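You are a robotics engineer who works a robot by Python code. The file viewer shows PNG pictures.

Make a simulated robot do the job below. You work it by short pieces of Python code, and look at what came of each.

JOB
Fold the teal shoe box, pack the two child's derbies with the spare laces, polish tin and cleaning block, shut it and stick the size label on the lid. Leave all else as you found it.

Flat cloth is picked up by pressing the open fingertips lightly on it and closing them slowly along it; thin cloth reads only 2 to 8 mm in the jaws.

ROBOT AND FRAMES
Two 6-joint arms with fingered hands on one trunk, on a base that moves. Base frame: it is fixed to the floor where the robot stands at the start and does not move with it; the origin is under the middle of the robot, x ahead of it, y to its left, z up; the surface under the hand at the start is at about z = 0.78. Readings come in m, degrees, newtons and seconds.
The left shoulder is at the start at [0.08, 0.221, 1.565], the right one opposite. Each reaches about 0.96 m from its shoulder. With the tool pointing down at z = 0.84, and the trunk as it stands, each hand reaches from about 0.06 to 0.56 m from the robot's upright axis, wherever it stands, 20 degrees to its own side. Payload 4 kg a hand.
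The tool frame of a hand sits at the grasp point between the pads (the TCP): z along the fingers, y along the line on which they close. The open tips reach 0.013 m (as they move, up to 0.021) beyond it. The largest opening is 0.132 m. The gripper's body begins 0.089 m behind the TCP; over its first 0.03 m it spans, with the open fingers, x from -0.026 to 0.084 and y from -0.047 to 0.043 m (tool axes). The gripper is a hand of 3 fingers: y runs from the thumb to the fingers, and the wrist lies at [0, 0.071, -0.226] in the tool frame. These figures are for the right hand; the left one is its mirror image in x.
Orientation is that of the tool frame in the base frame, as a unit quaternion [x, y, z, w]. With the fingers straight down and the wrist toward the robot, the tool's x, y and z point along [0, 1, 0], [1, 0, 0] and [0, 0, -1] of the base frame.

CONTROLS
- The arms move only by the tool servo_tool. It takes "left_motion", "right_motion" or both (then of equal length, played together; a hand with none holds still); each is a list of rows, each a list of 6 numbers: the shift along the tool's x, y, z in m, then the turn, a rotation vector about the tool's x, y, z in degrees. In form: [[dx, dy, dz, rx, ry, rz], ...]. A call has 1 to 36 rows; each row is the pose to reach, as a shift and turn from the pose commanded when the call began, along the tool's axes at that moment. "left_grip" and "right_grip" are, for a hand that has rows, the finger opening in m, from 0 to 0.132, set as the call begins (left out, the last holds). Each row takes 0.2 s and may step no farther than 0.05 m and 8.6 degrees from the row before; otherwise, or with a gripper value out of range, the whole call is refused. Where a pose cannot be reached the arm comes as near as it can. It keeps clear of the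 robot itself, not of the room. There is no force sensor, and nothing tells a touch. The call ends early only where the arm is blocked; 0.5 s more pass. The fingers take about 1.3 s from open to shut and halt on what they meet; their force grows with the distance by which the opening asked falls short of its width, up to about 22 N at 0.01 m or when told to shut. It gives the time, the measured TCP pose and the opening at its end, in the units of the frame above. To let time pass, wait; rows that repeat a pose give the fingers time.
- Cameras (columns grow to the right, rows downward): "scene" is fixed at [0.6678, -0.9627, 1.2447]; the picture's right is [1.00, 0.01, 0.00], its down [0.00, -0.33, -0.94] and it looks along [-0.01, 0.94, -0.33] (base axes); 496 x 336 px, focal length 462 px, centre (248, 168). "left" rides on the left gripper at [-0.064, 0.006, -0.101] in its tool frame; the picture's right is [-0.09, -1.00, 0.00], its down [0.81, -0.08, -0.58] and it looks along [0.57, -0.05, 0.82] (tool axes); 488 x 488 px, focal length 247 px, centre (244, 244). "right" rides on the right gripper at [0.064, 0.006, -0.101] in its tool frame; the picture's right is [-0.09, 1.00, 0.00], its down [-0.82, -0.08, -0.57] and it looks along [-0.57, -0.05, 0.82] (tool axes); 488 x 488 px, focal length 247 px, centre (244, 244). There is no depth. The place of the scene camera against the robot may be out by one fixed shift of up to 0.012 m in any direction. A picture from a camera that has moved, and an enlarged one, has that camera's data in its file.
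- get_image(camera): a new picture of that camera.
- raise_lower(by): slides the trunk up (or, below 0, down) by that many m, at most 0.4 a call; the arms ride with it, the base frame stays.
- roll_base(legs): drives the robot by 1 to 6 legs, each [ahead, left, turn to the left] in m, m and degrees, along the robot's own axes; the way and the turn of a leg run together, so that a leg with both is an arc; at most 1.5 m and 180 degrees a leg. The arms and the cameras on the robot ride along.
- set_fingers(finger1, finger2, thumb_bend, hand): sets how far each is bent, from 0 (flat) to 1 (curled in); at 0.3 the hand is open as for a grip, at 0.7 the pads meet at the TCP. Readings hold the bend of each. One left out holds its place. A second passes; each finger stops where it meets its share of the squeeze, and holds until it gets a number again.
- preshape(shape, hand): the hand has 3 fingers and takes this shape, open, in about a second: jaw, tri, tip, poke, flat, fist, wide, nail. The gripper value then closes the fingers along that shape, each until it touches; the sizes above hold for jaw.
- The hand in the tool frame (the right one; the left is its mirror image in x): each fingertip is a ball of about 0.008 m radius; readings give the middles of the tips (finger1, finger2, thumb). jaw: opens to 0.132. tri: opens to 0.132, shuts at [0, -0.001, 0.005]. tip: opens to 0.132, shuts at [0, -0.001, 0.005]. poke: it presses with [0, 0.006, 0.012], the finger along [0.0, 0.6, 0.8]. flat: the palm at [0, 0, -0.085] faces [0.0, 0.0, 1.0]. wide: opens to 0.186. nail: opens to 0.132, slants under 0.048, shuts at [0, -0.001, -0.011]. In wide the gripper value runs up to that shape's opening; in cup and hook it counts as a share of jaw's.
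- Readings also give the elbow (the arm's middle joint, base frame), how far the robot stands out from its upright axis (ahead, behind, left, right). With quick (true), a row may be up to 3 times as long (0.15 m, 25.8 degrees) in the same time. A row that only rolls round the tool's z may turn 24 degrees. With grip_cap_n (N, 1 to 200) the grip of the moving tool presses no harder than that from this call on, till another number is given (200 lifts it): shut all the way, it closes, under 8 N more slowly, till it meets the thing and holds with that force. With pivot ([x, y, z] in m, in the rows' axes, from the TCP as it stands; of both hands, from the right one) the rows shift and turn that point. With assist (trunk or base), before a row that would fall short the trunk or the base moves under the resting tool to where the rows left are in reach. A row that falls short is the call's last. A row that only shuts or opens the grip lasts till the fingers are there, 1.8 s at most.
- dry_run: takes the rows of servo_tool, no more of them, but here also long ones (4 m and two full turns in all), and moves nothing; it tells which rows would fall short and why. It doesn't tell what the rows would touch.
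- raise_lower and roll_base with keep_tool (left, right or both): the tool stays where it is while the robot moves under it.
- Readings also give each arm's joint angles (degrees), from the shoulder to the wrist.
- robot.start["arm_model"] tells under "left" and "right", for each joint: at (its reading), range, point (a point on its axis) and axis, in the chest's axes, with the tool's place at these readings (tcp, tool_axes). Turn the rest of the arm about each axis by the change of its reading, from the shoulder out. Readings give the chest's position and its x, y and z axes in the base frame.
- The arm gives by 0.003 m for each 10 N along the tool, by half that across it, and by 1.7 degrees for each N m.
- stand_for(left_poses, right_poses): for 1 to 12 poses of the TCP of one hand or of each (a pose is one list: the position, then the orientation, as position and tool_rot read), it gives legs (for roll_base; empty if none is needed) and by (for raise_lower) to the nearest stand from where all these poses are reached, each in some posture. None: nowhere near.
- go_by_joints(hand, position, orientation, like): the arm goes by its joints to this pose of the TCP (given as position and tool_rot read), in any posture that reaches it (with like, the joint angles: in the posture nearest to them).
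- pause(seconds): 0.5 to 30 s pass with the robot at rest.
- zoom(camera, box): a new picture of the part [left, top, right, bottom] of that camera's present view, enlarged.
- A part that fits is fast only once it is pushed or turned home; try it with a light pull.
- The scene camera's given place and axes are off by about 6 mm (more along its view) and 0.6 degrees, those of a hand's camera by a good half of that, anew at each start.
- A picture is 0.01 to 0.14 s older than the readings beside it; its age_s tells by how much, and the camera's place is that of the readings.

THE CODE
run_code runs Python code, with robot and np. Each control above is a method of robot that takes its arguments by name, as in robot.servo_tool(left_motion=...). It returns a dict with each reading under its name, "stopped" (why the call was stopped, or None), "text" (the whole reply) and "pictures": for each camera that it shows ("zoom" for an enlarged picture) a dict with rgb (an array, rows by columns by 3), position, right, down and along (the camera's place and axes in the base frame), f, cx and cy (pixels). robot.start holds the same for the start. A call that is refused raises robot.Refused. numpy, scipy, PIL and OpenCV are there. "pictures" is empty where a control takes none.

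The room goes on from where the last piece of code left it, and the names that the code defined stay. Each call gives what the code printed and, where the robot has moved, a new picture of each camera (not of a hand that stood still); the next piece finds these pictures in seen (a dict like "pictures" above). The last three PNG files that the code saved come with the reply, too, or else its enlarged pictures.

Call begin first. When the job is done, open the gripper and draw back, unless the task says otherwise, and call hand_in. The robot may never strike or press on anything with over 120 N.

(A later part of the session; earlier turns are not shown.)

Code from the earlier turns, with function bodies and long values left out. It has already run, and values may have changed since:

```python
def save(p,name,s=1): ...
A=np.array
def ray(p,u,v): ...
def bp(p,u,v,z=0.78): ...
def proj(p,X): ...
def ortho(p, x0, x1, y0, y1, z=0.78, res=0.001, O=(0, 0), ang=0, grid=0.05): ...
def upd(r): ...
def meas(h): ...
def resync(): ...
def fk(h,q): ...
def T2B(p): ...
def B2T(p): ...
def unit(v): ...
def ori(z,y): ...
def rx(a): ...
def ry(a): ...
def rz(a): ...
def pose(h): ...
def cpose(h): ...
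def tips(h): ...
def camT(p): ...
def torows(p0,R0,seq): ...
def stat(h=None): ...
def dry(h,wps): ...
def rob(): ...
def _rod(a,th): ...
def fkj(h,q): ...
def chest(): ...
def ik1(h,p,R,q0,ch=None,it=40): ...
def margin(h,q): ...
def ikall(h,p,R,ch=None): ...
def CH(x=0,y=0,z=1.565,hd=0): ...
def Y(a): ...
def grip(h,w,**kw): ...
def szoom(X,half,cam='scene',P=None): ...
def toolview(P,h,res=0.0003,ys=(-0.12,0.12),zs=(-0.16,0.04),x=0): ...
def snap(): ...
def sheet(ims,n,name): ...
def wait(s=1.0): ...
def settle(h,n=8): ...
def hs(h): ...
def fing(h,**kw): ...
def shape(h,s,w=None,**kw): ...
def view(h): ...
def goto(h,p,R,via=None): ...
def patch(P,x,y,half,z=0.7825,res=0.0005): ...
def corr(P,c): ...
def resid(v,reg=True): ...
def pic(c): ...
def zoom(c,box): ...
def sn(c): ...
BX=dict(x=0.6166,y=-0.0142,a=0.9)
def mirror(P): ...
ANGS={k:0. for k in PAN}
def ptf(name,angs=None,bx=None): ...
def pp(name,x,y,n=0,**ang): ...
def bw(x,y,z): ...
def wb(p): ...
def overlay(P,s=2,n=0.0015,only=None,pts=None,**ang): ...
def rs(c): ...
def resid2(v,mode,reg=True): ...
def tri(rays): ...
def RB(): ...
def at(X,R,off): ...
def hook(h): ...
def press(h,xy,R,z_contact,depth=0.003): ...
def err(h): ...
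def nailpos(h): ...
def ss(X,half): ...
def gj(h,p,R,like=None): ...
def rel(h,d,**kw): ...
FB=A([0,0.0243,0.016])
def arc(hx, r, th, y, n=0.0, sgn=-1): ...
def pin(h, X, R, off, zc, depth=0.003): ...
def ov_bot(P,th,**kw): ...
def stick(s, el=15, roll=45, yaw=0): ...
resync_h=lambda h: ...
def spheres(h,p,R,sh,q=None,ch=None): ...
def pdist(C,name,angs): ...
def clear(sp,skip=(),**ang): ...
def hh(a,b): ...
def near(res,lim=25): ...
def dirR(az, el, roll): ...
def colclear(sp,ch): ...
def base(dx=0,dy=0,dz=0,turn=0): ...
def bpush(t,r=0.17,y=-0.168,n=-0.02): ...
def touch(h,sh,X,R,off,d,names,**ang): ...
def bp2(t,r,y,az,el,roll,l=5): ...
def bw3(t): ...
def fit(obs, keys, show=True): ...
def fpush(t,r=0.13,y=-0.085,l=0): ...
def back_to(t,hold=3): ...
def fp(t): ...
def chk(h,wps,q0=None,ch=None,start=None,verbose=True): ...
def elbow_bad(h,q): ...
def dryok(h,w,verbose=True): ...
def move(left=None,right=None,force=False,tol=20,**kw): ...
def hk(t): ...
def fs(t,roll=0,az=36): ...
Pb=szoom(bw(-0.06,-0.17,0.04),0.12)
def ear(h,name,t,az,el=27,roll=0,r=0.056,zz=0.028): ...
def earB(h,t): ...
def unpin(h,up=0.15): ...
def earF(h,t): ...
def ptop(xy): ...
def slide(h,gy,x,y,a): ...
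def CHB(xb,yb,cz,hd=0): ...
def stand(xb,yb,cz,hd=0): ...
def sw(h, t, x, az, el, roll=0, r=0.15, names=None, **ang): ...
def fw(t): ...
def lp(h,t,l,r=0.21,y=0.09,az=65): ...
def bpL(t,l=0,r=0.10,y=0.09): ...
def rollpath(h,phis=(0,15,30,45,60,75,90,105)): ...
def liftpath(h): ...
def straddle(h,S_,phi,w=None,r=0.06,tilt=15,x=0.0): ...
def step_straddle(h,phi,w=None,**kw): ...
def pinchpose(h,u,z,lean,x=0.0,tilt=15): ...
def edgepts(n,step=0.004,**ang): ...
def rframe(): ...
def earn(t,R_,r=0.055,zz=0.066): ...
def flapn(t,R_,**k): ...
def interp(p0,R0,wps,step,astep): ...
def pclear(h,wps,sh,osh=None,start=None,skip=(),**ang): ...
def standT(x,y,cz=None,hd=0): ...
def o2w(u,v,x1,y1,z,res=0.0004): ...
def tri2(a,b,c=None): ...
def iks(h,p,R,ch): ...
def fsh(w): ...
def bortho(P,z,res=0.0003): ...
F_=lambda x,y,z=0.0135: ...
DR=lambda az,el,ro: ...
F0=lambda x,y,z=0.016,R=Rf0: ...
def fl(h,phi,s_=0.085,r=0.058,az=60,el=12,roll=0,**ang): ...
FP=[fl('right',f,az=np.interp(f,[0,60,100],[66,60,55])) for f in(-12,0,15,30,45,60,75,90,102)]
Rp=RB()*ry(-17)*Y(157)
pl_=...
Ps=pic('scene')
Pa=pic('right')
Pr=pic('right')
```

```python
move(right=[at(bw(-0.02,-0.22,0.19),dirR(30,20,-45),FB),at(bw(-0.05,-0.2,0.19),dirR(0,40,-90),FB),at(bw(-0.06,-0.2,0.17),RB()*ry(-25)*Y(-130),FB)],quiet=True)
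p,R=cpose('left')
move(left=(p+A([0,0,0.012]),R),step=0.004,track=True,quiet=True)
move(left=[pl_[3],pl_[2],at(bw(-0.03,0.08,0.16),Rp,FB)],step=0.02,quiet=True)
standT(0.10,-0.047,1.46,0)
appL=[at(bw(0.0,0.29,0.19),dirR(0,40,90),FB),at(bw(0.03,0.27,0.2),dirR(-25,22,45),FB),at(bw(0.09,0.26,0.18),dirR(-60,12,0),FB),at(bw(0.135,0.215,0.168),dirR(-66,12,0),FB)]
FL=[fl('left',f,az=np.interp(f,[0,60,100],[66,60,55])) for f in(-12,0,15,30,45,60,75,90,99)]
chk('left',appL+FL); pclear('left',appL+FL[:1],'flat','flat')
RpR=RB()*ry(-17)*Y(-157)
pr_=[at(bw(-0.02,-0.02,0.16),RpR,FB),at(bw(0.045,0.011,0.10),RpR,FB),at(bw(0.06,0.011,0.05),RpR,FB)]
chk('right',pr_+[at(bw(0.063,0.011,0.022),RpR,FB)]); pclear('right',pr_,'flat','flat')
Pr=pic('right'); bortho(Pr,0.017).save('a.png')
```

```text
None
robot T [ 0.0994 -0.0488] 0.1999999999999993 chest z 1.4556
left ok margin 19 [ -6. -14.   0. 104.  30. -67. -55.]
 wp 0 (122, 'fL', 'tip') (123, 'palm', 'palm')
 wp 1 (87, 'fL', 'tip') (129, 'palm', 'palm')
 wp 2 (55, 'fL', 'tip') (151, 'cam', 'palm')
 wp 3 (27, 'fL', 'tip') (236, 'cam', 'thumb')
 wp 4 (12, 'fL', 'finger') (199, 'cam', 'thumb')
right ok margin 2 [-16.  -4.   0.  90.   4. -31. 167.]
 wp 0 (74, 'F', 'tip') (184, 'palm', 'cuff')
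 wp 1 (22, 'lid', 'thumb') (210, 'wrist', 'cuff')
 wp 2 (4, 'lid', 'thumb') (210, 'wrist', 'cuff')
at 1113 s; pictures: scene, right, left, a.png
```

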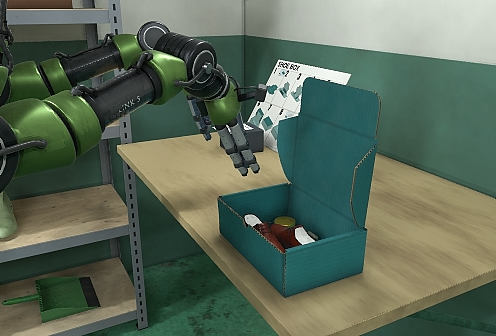

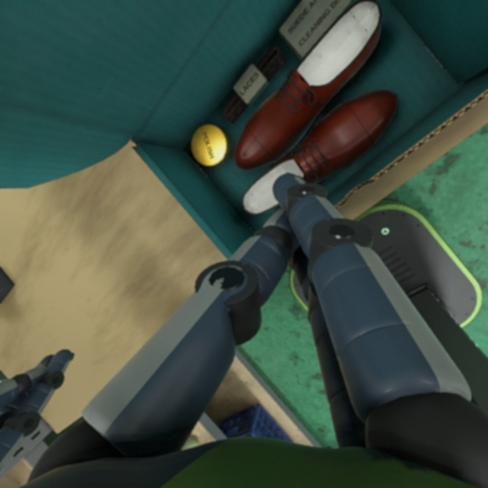

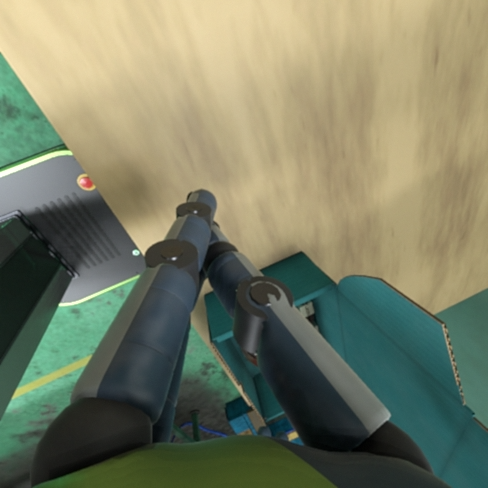

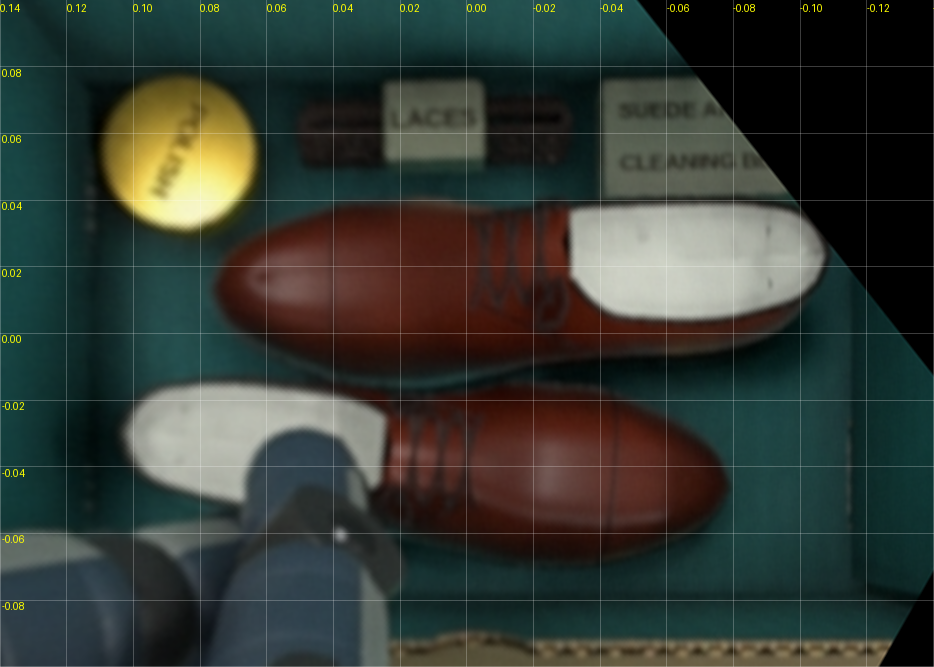

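```python
move(left=appL,quiet=True)
RpR=RB()*ry(-20)*Y(-151)
pr_=[at(bw(-0.02,0.0,0.16),RpR,FB),at(bw(0.045,0.010,0.10),RpR,FB),at(bw(0.06,0.010,0.05),RpR,FB)]
print(near(clear(spheres('right',*at(bw(0.062,0.010,0.025),RpR,FB),'flat'),fL=103),30))
move(right=pr_,step=0.03,quiet=True)
pin('right',bw(0.062,0.010,0),RpR,FB,0.805,0.004)
Pa=pic('left')
move(left=FL[:6],step=0.008,astep=4,quiet=True); print(err('left'),err('right'))
Pb=pic('left')
sheet([overlay(Pa,only=['bot','lid','fL','SL']),overlay(Pb,only=['bot','lid','fL','SL'],fL=60)],2,'a.png')
```

```text
left hand would fall short: row 6, 7 (row 6: joint 6 at its end (1 is at the shoulder); short by 0.017 m and 140.0 degrees; another posture of the arm reaches the last pose; with assist the robot looks for a place from which the rows are in reach)
Traceback (most recent call last):
  File "code197", line 1, in <module>
    move(left=appL,quiet=True)
    ~~~~^^^^^^^^^^^^^^^^^^^^^^
  File "code71", line 18, in move
    if not dryok(h,w): raise RuntimeError('dry run fails')
                       ^^^^^^^^^^^^^^^^^^^^^^^^^^^^^^^^^^^
RuntimeError: dry run fails
at 1113 s; pictures: scene
```

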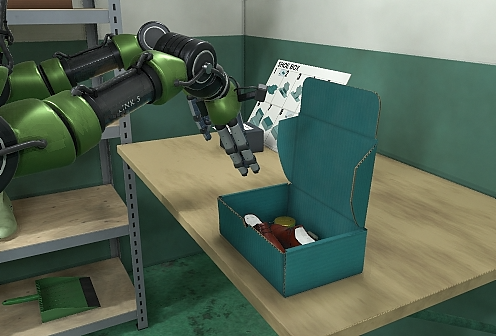

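```python
for w in appL: move(left=w,quiet=True)
RpR=RB()*ry(-20)*Y(-151)
pr_=[at(bw(-0.02,0.0,0.16),RpR,FB),at(bw(0.045,0.010,0.10),RpR,FB),at(bw(0.06,0.010,0.05),RpR,FB)]
print(near(clear(spheres('right',*at(bw(0.062,0.010,0.025),RpR,FB),'flat'),fL=103),30))
move(right=pr_,step=0.03,quiet=True)
pin('right',bw(0.062,0.010,0),RpR,FB,0.805,0.004)
Pa=pic('left')
move(left=FL[:6],step=0.008,astep=4,quiet=True); print(err('left'),err('right'))
Pb=pic('left')
sheet([overlay(Pa,only=['bot','lid','fL','SL']),overlay(Pb,only=['bot','lid','fL','SL'],fL=60)],2,'a.png')
```

```text
{'finger': (16, 'B'), 'tip': (6, 'B'), 'thumb': (9, 'lid'), 'palm': (11, 'lid'), 'cuff': (21, 'lid'), 'cam': (6, 'lid')}
right pin err [-0.9 -0.8  6.1] [0.81   0.8067 0.8221]
[-0.2533  1.8504  1.3028] [ 1.4862 -1.7121  2.2959]
at 1131 s; pictures: scene, right, left, a.png
```

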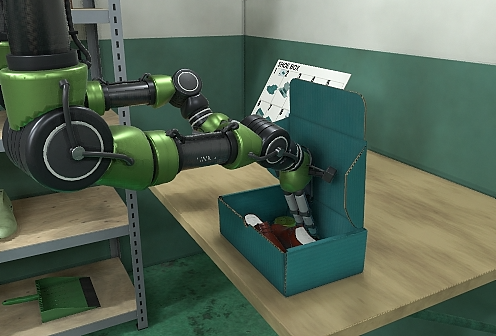

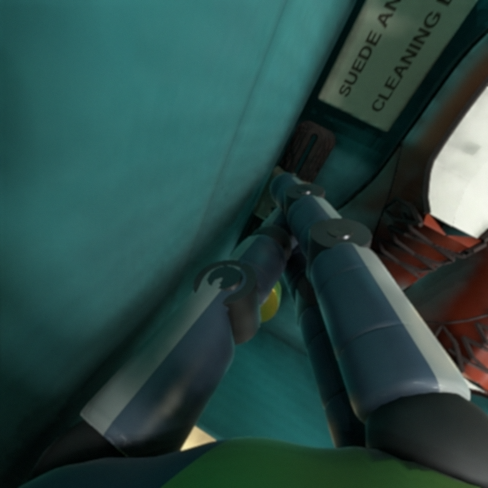

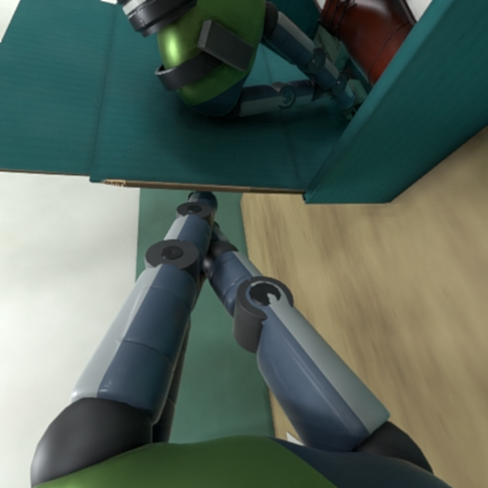

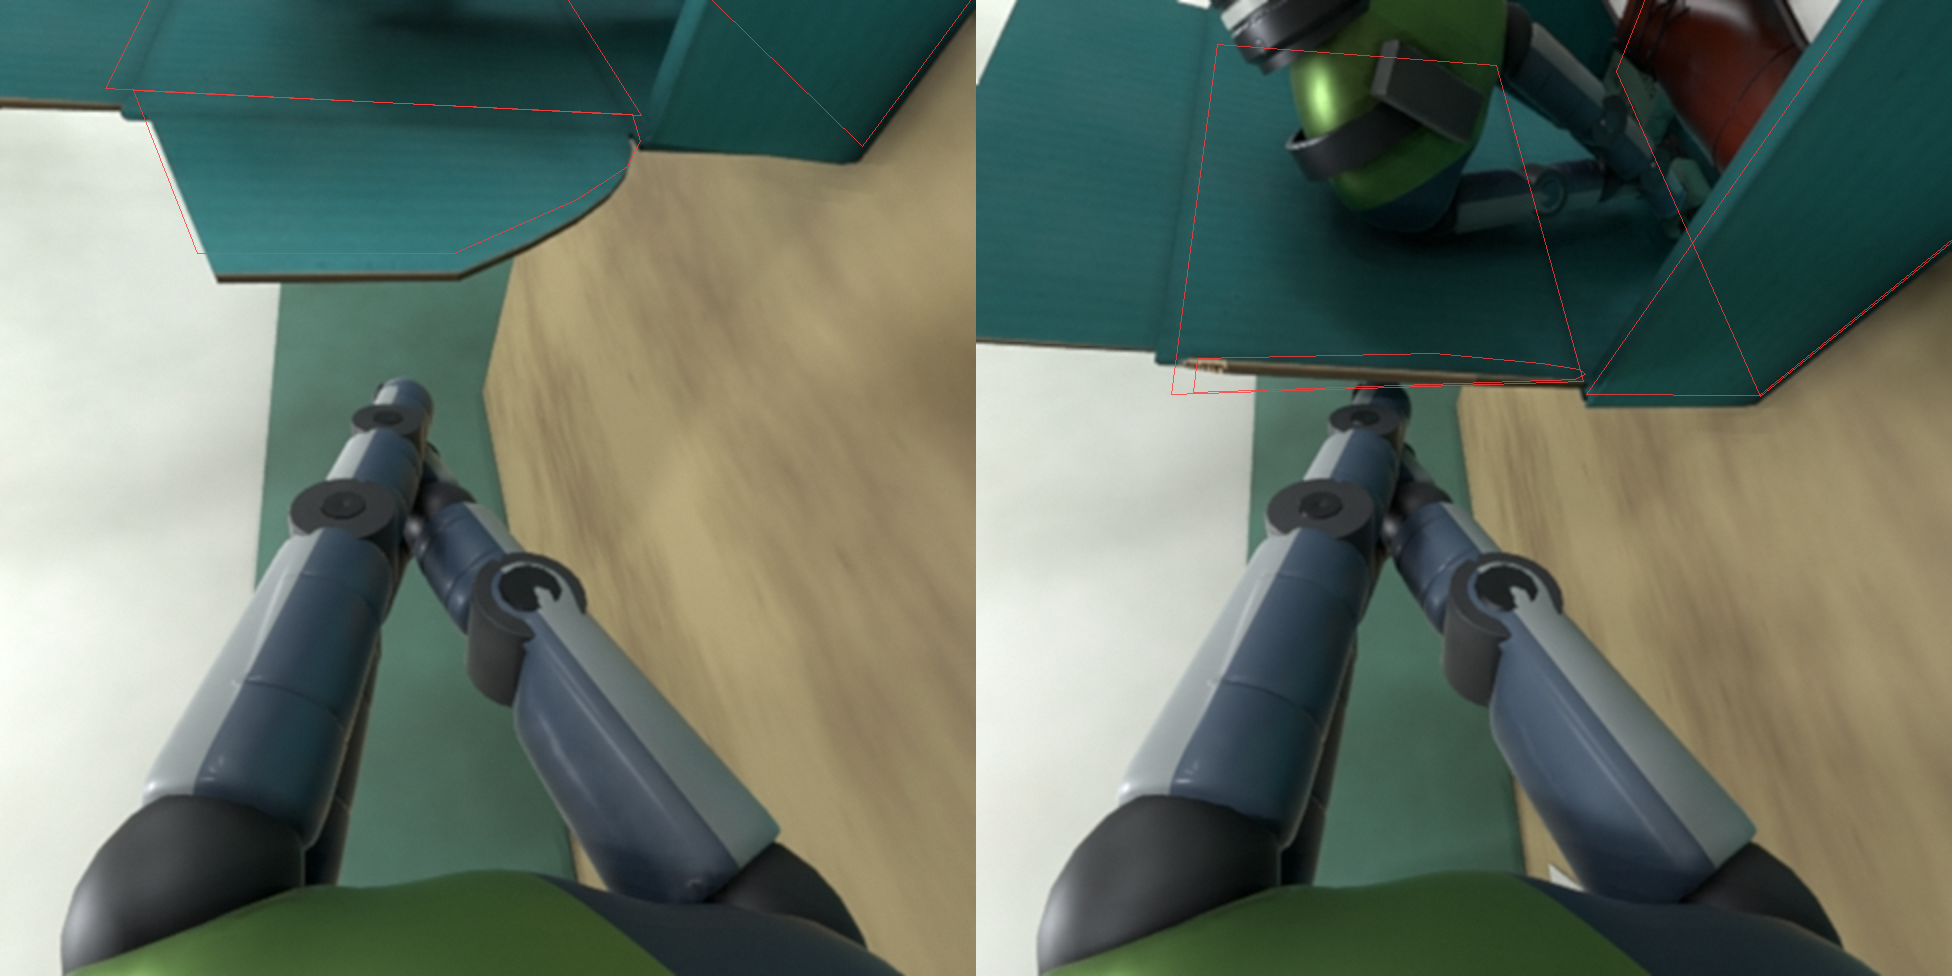

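```python
move(left=FL[6:8]+[fl('left',101,az=55)],step=0.006,astep=4,quiet=True); print(err('left'),err('right'))
Pa=pic('left')
move(left=[FL[6],at(bw(0.02,0.2,0.175),dirR(-55,12,0),FB)],step=0.015,quiet=True); wait(1)
Pl=pic('left'); Ps=pic('scene')
sheet([overlay(Pa,only=['bot','lid','fL','SL'],fL=100),overlay(Pl,only=['bot','lid','fL','SL'],fL=64)],2,'a.png'); overlay(Ps,fL=64).save('b.png')
```

```text
[ 1.3603 -0.0532 -1.2417] [ 1.1653 -2.1083  1.9959]
at 1136 s; pictures: scene, left, a.png, b.png
```

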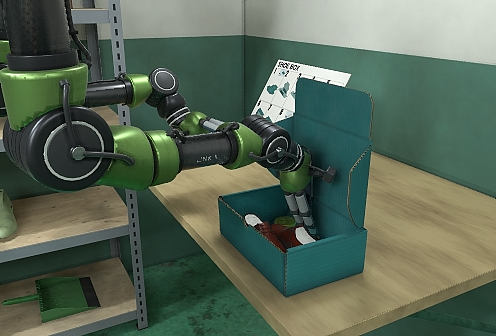

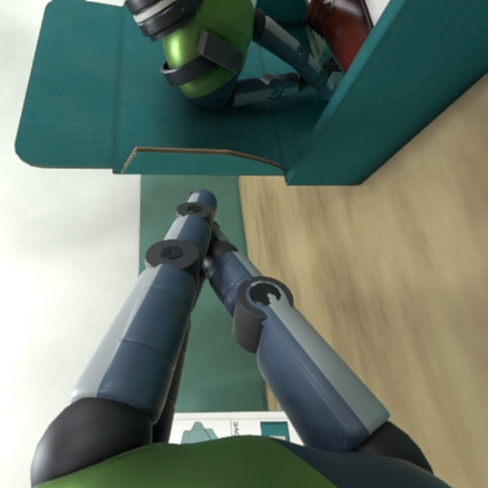

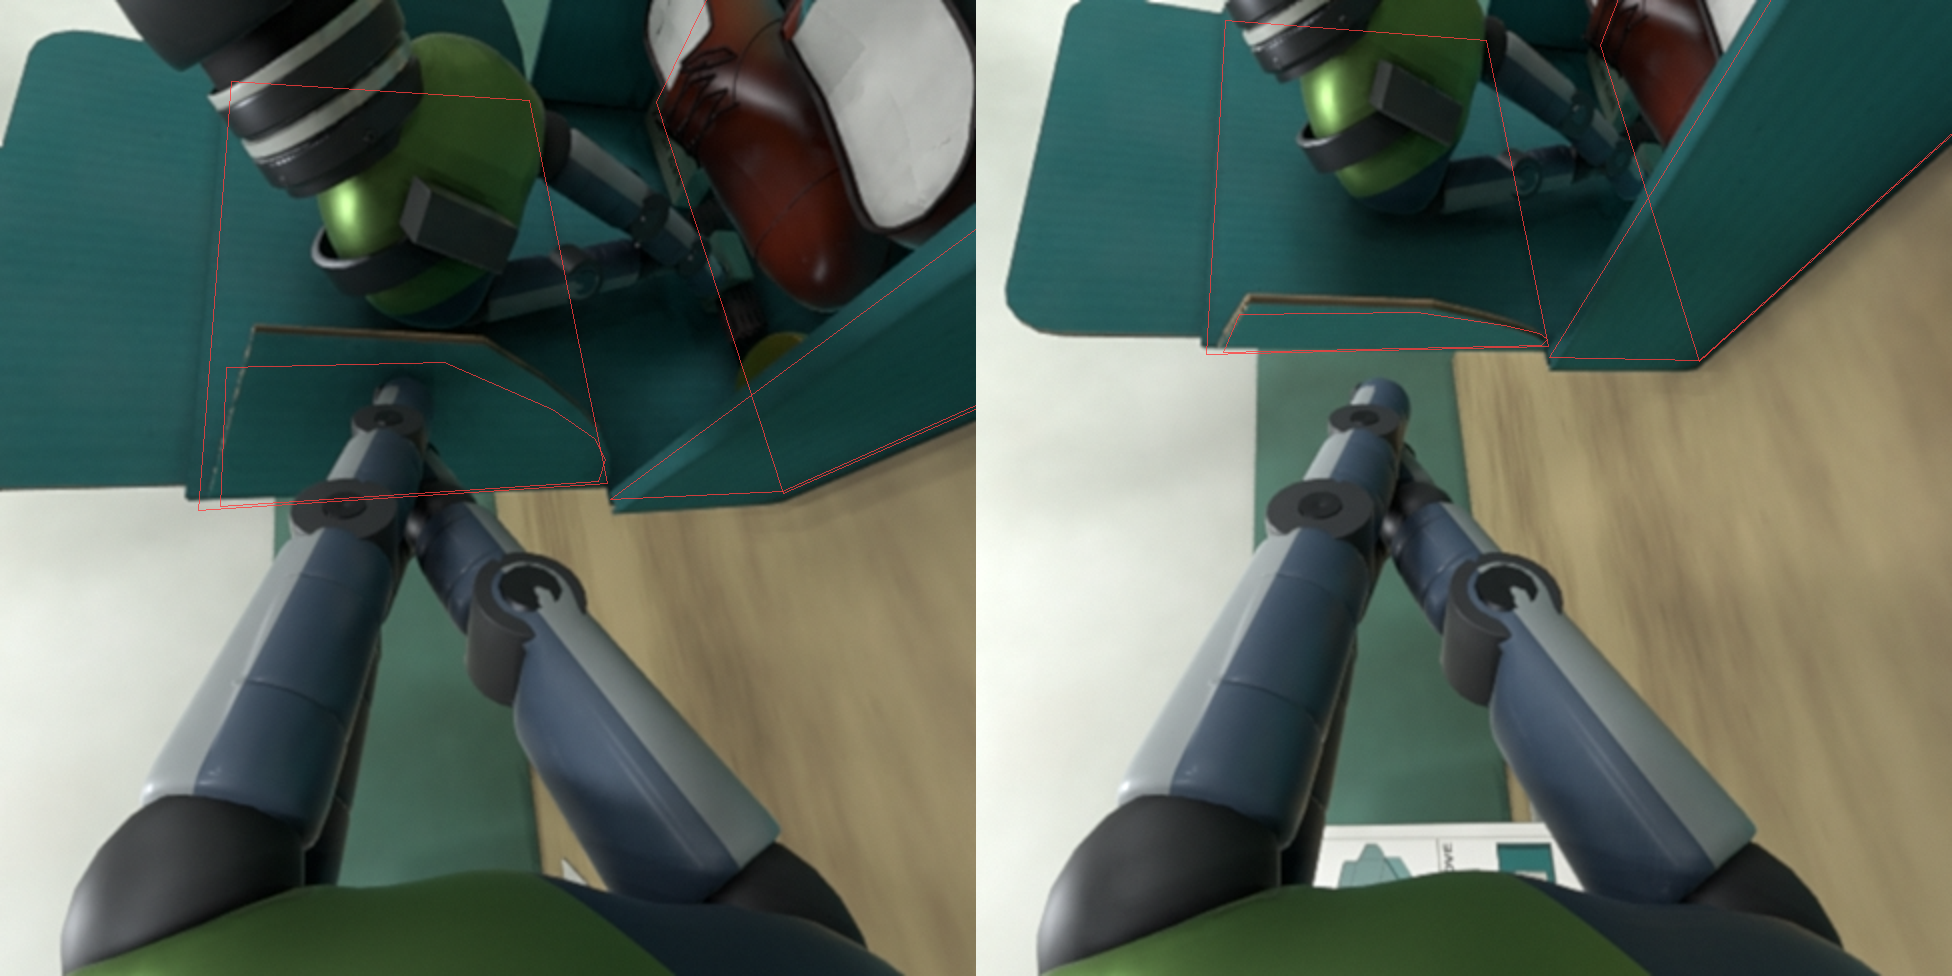

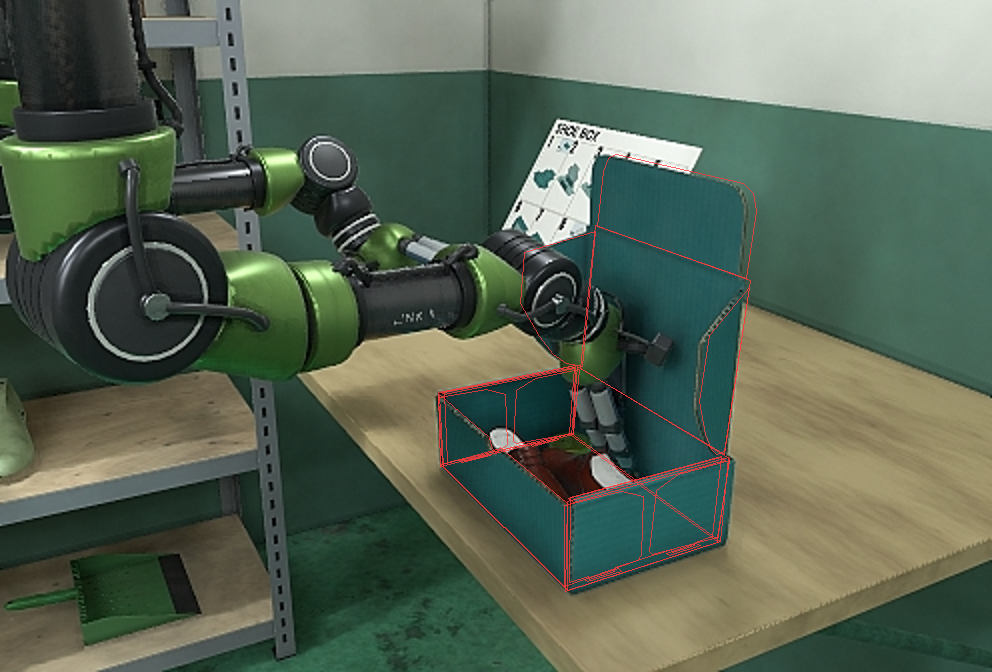

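```python
fit([(Pl,2,(1248-976,298),'fL',(0.292,0.191)),(Pl,2,(1432-976,301),'fL',(0.236,0.191)),(Pl,2,(1202-976,345),'lid',(0.325,0.1175)),(Ps,2,(745,283),'lid',(0.325,-0.1175)),(Ps,2,(592,233),'lid',(0.325,0.1175))],['fL','lid'])
def tk(phi,y=0.085,r=0.06,az=88,el=28,roll=0,h='left',**ang):
    s=1 if h=='left' else -1; ang={'tuck':phi,**ang}
    R_=dirR(-s*az,el,-s*roll); X=pp('tuck',0.325+r,y,0,**ang); n=ptf('tuck',{**ANGS,**ang})[0][:,2]
    return touch(h,'flat',X,R_,FB,n,['tuck'],**ang)
Rbk=dirR(5,0,-90)
Xb=pp('lid',0.165+0.122,-0.02,0); nb=ptf('lid',ANGS)[0][:,2]
BK=touch('right','flat',Xb,Rbk,FB,-nb,['lid']); print(wb(BK[0]+Rbk.apply(FB)),near(clear(spheres('right',*BK,'flat'),tuck=103),30))
pb=[pr_[2],pr_[1],at(bw(-0.01,-0.02,0.17),RB()*ry(-35)*Y(-120),FB),at(bw(0.03,-0.02,0.2),dirR(5,20,-90),FB),BK]
chk('right',pb); pclear('right',pb[1:],'flat',start=pb[0])
for roll in(0,-30,-50):
  phis=(-12,0,15,30,45,60,75,90,100)
  TP=[tk(f,roll=roll) for f in phis]
  apT=[at(bw(0.03,0.24,0.28),dirR(-70,20,-roll),FB),at(bw(0.125,0.17,0.305),dirR(-88,28,-roll),FB)]
  print(roll); chk('left',apT+TP); print([near(clear(spheres('left',*w,'flat'),tuck=f),6) for f,w in zip(phis,TP)])
```

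```text
{'fL': 65.9, 'lid': 2.1} res mm [-0.9 -0.2 -1.4  0.3 -0.2  0.4 -0.1 -1.7 -2.2 -7.8]
[ 0.0801 -0.02    0.207 ] {'finger': (0, 'tuck'), 'tip': (-1, 'lid'), 'thumb': (10, 'tuck')}
right ok margin 12 [ -3. -20.   0.  99. 102. -43. -17.]
 wp 0 (10, 'lid', 'cam') 
 wp 1 (35, 'lid', 'cam') 
 wp 2 (46, 'lid', 'tip') 
 wp 3 (-1, 'lid', 'tip') 
0
left ok margin 1 [  -9.    7.    0.  105.   23. -106.  -72.]
[{'finger': (0, 'tuck'), 'tip': (1, 'tuck')}, {'finger': (-1, 'tuck'), 'tip': (1, 'tuck')}, {'finger': (1, 'tuck'), 'tip': (-1, 'tuck')}, {'finger': (5, 'tuck'), 'tip': (-1, 'tuck')}, {'tip': (-1, 'tuck')}, {'tip': (0, 'tuck')}, {'tip': (0, 'tuck')}, {'tip': (0, 'tuck'), 'thumb': (4, 'tuck')}, {'tip': (-1, 'tuck'), 'thumb': (5, 'tuck')}]
-30
left FAIL wp 0 at [0.5737 0.0857 1.0268] q [  16.   -2.    0.  111.   39. -115.  -52.] jump 5 
[{'finger': (-1, 'tuck'), 'tip': (1, 'tuck')}, {'finger': (0, 'tuck'), 'tip': (-1, 'tuck'), 'thumb': (5, 'tuck')}, {'finger': (3, 'tuck'), 'tip': (-1, 'tuck'), 'thumb': (4, 'tuck')}, {'tip': (-1, 'tuck'), 'thumb': (4, 'tuck')}, {'tip': (-1, 'tuck'), 'thumb': (3, 'tuck')}, {'tip': (-1, 'tuck'), 'thumb': (2, 'tuck')}, {'tip': (0, 'tuck'), 'thumb': (5, 'tuck')}, {'tip': (0, 'tuck')}, {'tip': (-1, 'tuck')}]
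-50
left FAIL wp 0 at [0.5697 0.0762 1.0114] q [  15.   -3.    0.  110.   43. -115.  -43.] jump 5 
[{'finger': (0, 'tuck'), 'tip': (0, 'tuck'), 'thumb': (1, 'tuck')}, {'finger': (1, 'tuck'), 'tip': (-1, 'tuck'), 'thumb': (0, 'tuck')}, {'finger': (4, 'tuck'), 'tip': (0, 'tuck'), 'thumb': (0, 'tuck')}, {'tip': (-1, 'tuck'), 'thumb': (-1, 'tuck')}, {'tip': (0, 'tuck'), 'thumb': (0, 'tuck')}, {'tip': (0, 'tuck'), 'thumb': (5, 'tuck')}, {'tip': (-1, 'tuck')}, {'tip': (0, 'tuck')}, {'tip': (0, 'tuck')}]
at 1136 s; pictures: none, as the robot has not moved
```

```python
def bk(s_,el=0):
    R_=dirR(5,el,-90); return touch('right','flat',pp('lid',0.165+s_,-0.02,0),R_,FB,-ptf('lid',ANGS)[0][:,2],['lid'])
phis=(-12,0,15,30,45,60,75,90,100); TP=[tk(f,roll=20) for f in phis]
BP_=[bk(0.138)]*6+[bk(0.132,-3),bk(0.122,-6),bk(0.116,-8)]
apT=[at(bw(0.03,0.24,0.27),dirR(-68,15,-20),FB),at(bw(0.125,0.17,0.305),dirR(-88,28,-20),FB)]
print(chk('left',apT+TP)[0],[near(clear(spheres('left',*w,'flat'),tuck=f),3) for f,w in zip(phis,TP)])
print([near(clear(spheres('right',*w,'flat'),skip=['lid'],tuck=f),9) for f,w in zip(phis,BP_)],[hh(spheres('left',*a,'flat'),spheres('right',*b,'flat'))[0] for a,b in zip(TP,BP_)])
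p,R=cpose('right')
move(right=(p+A([0,0,0.012]),R),step=0.004,track=True,quiet=True)
pb=[pr_[2],pr_[1],at(bw(-0.01,-0.02,0.17),RB()*ry(-35)*Y(-120),FB)]
move(right=pb,step=0.02,quiet=True)
move(right=[at(bw(0.04,-0.02,0.21),dirR(5,15,-90),FB),(BP_[0][0]-A([0.012,0,0]),BP_[0][1])],quiet=True)
move(right=BP_[0],step=0.005,quiet=True)
print(chk('right',BP_)[0]); pclear('left',apT+TP[:1],'flat','flat')
move(left=apT+TP[:1],step=0.03,quiet=True)
Ps=pic('scene'); overlay(Ps).save('a.png'); overlay(pic('left')).save('b.png')
```

```text
left ok margin 13 [ -9.   4.   0. 107.  20. -93. -87.]
True [{'finger': (-1, 'tuck'), 'tip': (1, 'tuck')}, {'finger': (-1, 'tuck'), 'tip': (1, 'tuck')}, {'finger': (0, 'tuck'), 'tip': (0, 'tuck')}, {'tip': (-1, 'tuck')}, {'tip': (-1, 'tuck')}, {'tip': (0, 'tuck')}, {'tip': (-1, 'tuck')}, {'tip': (-1, 'tuck')}, {'tip': (-1, 'tuck')}]
[{'tip': (4, 'tuck')}, {'tip': (4, 'tuck')}, {'tip': (4, 'tuck')}, {'tip': (4, 'tuck')}, {'tip': (4, 'tuck')}, {'tip': (4, 'tuck')}, {}, {}, {}] [111, 111, 111, 110, 100, 89, 82, 78, 76]
right ok margin 45 [ -3. -18.   0.  90. 116. -48. -36.]
True
 wp 0 (44, 'fL', 'tip') (164, 'tip', 'thumb')
 wp 1 (54, 'tuck', 'tip') (190, 'tip', 'tip')
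 wp 2 (13, 'tuck', 'finger') (112, 'tip', 'tip')
at 1146 s; pictures: scene, right, left, a.png, b.png
```

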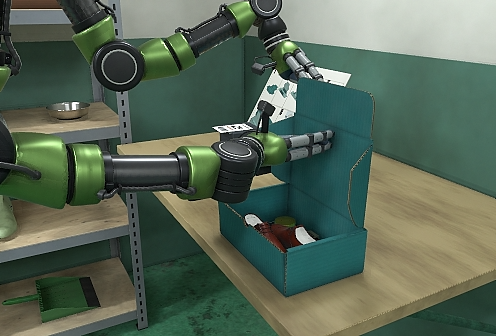

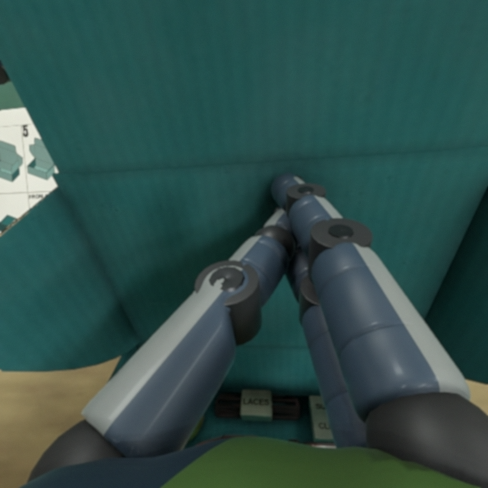

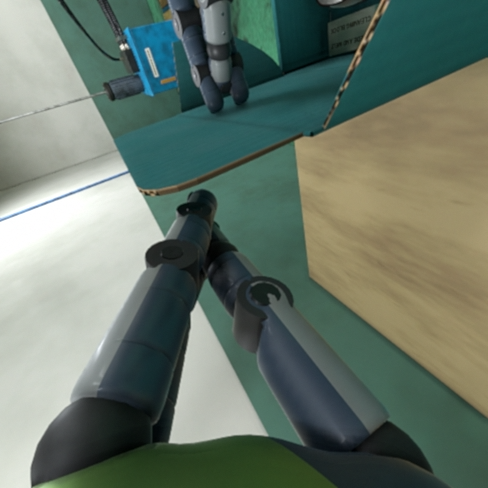

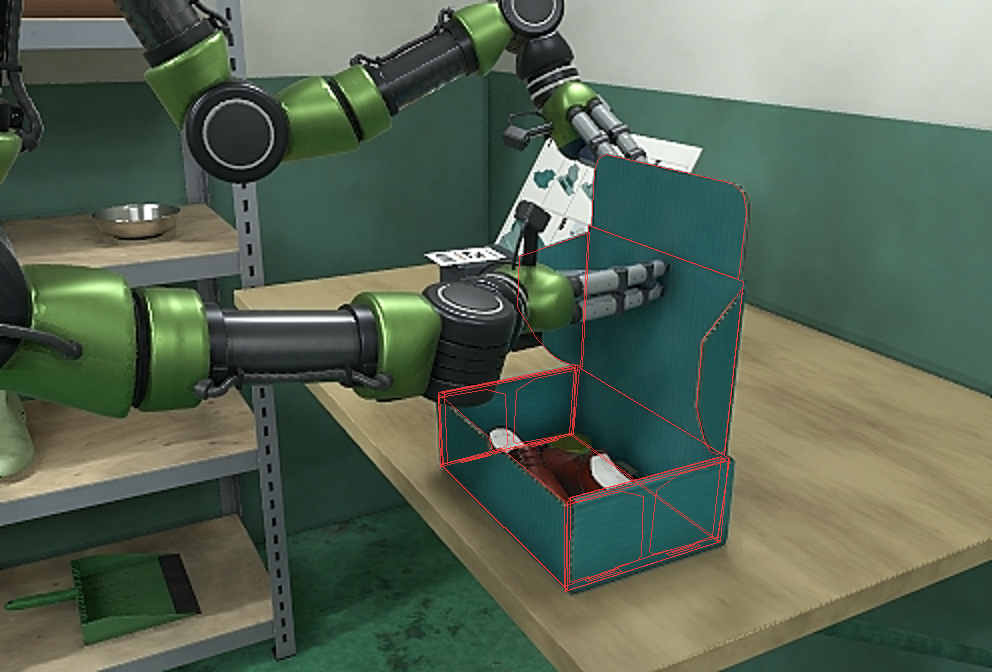

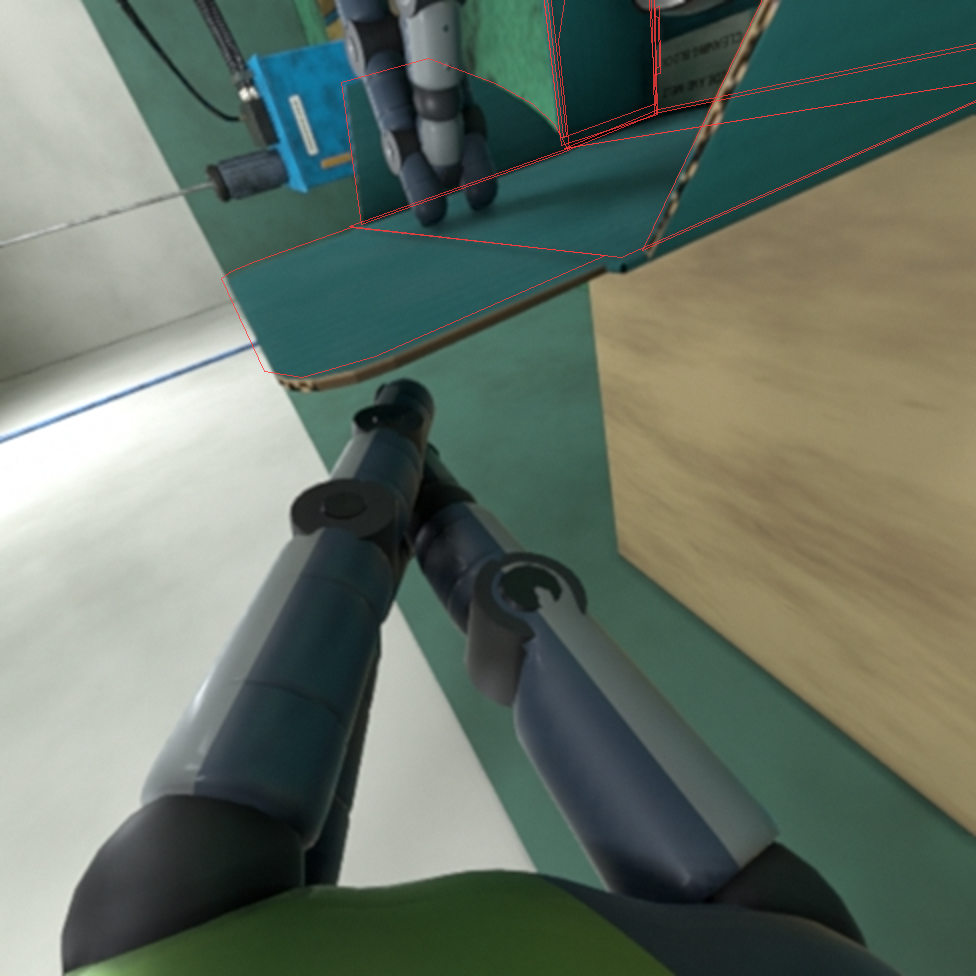

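```python
def bk(s_,el=0,y=0.035):
    R_=dirR(12,el,-90); return touch('right','flat',pp('lid',0.165+s_,y,0),R_,FB,-ptf('lid',ANGS)[0][:,2],['lid'])
TP=[tk(f,y=0.07,roll=20) for f in phis]
BP_=[bk(0.138)]*6+[bk(0.132,-3),bk(0.122,-6),bk(0.116,-8)]
print([near(clear(spheres('right',*w,'flat'),skip=['lid'],tuck=f),9) for f,w in zip(phis,BP_)],[hh(spheres('left',*a,'flat'),spheres('right',*b,'flat')) for a,b in zip(TP,BP_)])
print([near(clear(spheres('left',*w,'flat'),tuck=f),3) for f,w in zip(phis,TP)])
move(right=[(BP_[0][0]-A([0.004,0.02,0]),BP_[0][1]),BP_[0]],step=0.015,quiet=True)
move(left=TP[:5],step=0.008,quiet=True); print(err('left'),err('right'))
Ps=pic('scene'); overlay(Ps,tuck=45).save('a.png')
```

```text
[{'tip': (4, 'tuck')}, {'tip': (4, 'tuck')}, {'tip': (4, 'tuck')}, {'tip': (4, 'tuck')}, {'tip': (4, 'tuck')}, {'tip': (4, 'tuck')}, {}, {}, {}] [(63, 'tip', 'tip'), (63, 'tip', 'tip'), (63, 'tip', 'tip'), (63, 'tip', 'tip'), (60, 'tip', 'finger'), (54, 'tip', 'finger'), (46, 'tip', 'thumb'), (41, 'tip', 'thumb'), (37, 'tip', 'thumb')]
[{'finger': (0, 'tuck')}, {'finger': (-1, 'tuck'), 'tip': (2, 'tuck')}, {'finger': (0, 'tuck'), 'tip': (0, 'tuck')}, {'tip': (-1, 'tuck')}, {'tip': (-1, 'tuck')}, {'tip': (0, 'tuck')}, {'tip': (-1, 'tuck')}, {'tip': (-1, 'tuck')}, {'tip': (-1, 'tuck')}]
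[3.2017 1.9542 1.951 ] [-1.8724  0.2117  0.3816]
at 1151 s; pictures: scene, right, left, a.png
```

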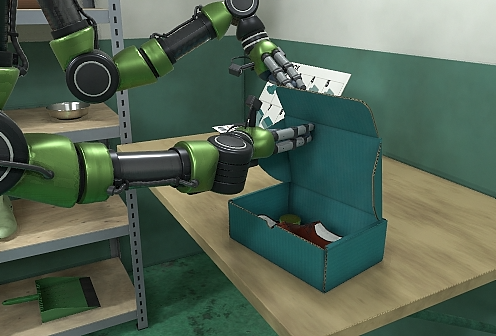

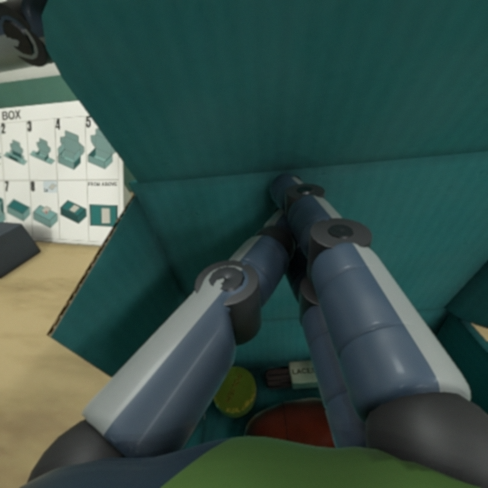

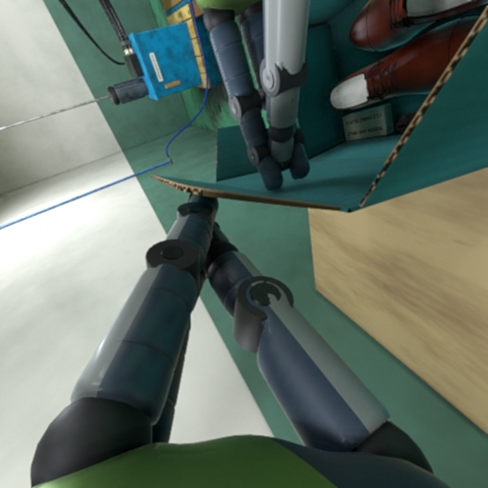

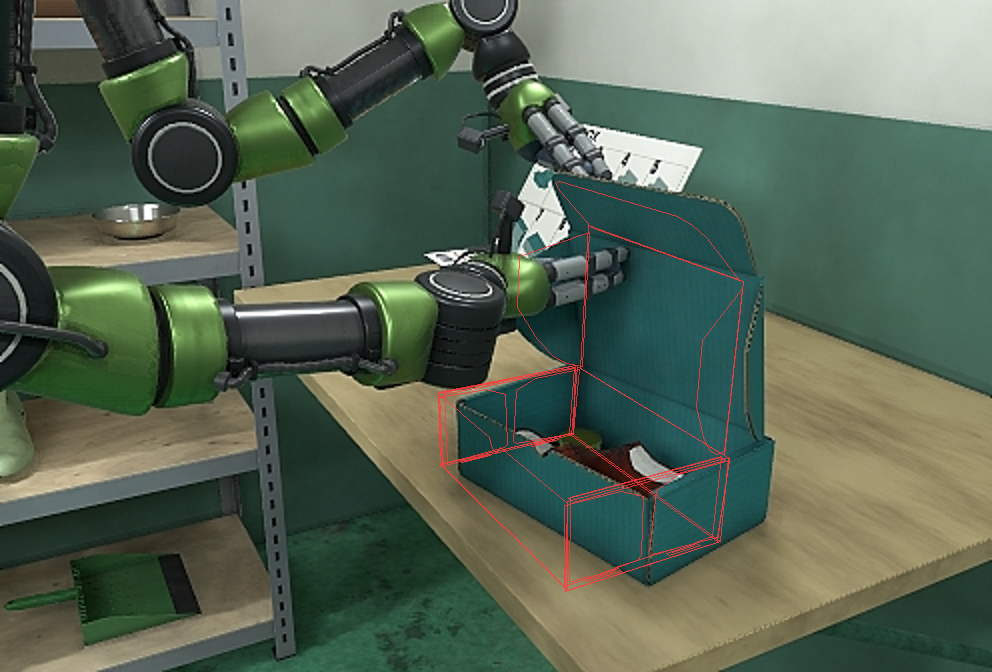

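```python
BX0=dict(BX); AN0=dict(ANGS)
ANGS['tuck']=30
fit([(Ps,2,(650,584),'bot',(-0.0825,-0.129)),(Ps,2,(767,520),'bot',(0.0825,-0.129)),(Ps,2,(458,474),'bot',(-0.0825,0.127)),(Ps,2,(652,497),'F',(-0.164,-0.1245)),(Ps,2,(457,402),'F',(-0.164,0.1245)),(Ps,2,(772,438),'B',(0.165,-0.1245)),(Ps,2,(763,277),'lid',(0.325,-0.1175)),(Ps,2,(553,179),'tuck',(0.399,0.10)),(Ps,2,(712,196),'tuck',(0.402,-0.092))],['x','y','a','F','B','lid','tuck'])
move(left=[TP[3],TP[2],TP[1],TP[0]],step=0.015,quiet=True)
p,R=pose('left'); move(left=(p+A([0.0,0.1,0.02]),R),quiet=True)
p,R=pose('right'); move(right=(p+A([-0.05,0,0]),R),step=0.015,quiet=True); wait(1)
Ps=pic('scene'); overlay(Ps).save('a.png'); Pl=pic('left'); overlay(Pl).save('b.png'); Pr=pic('right'); overlay(Pr).save('c.png')
```

```text
{'x': 602.8, 'y': -170.5, 'a': 13.9, 'F': 87.7, 'B': 87.4, 'lid': 13.5, 'tuck': 20.4} res mm [ 0.6  0.9 -2.9 -1.3  2.   1.3 -1.3  0.3  1.8  1.7 -1.5 -1.2 -1.2  0.5  0.2 -3.5  2.3  5.6]
at 1156 s; pictures: scene, right, left, a.png, b.png, c.png
```

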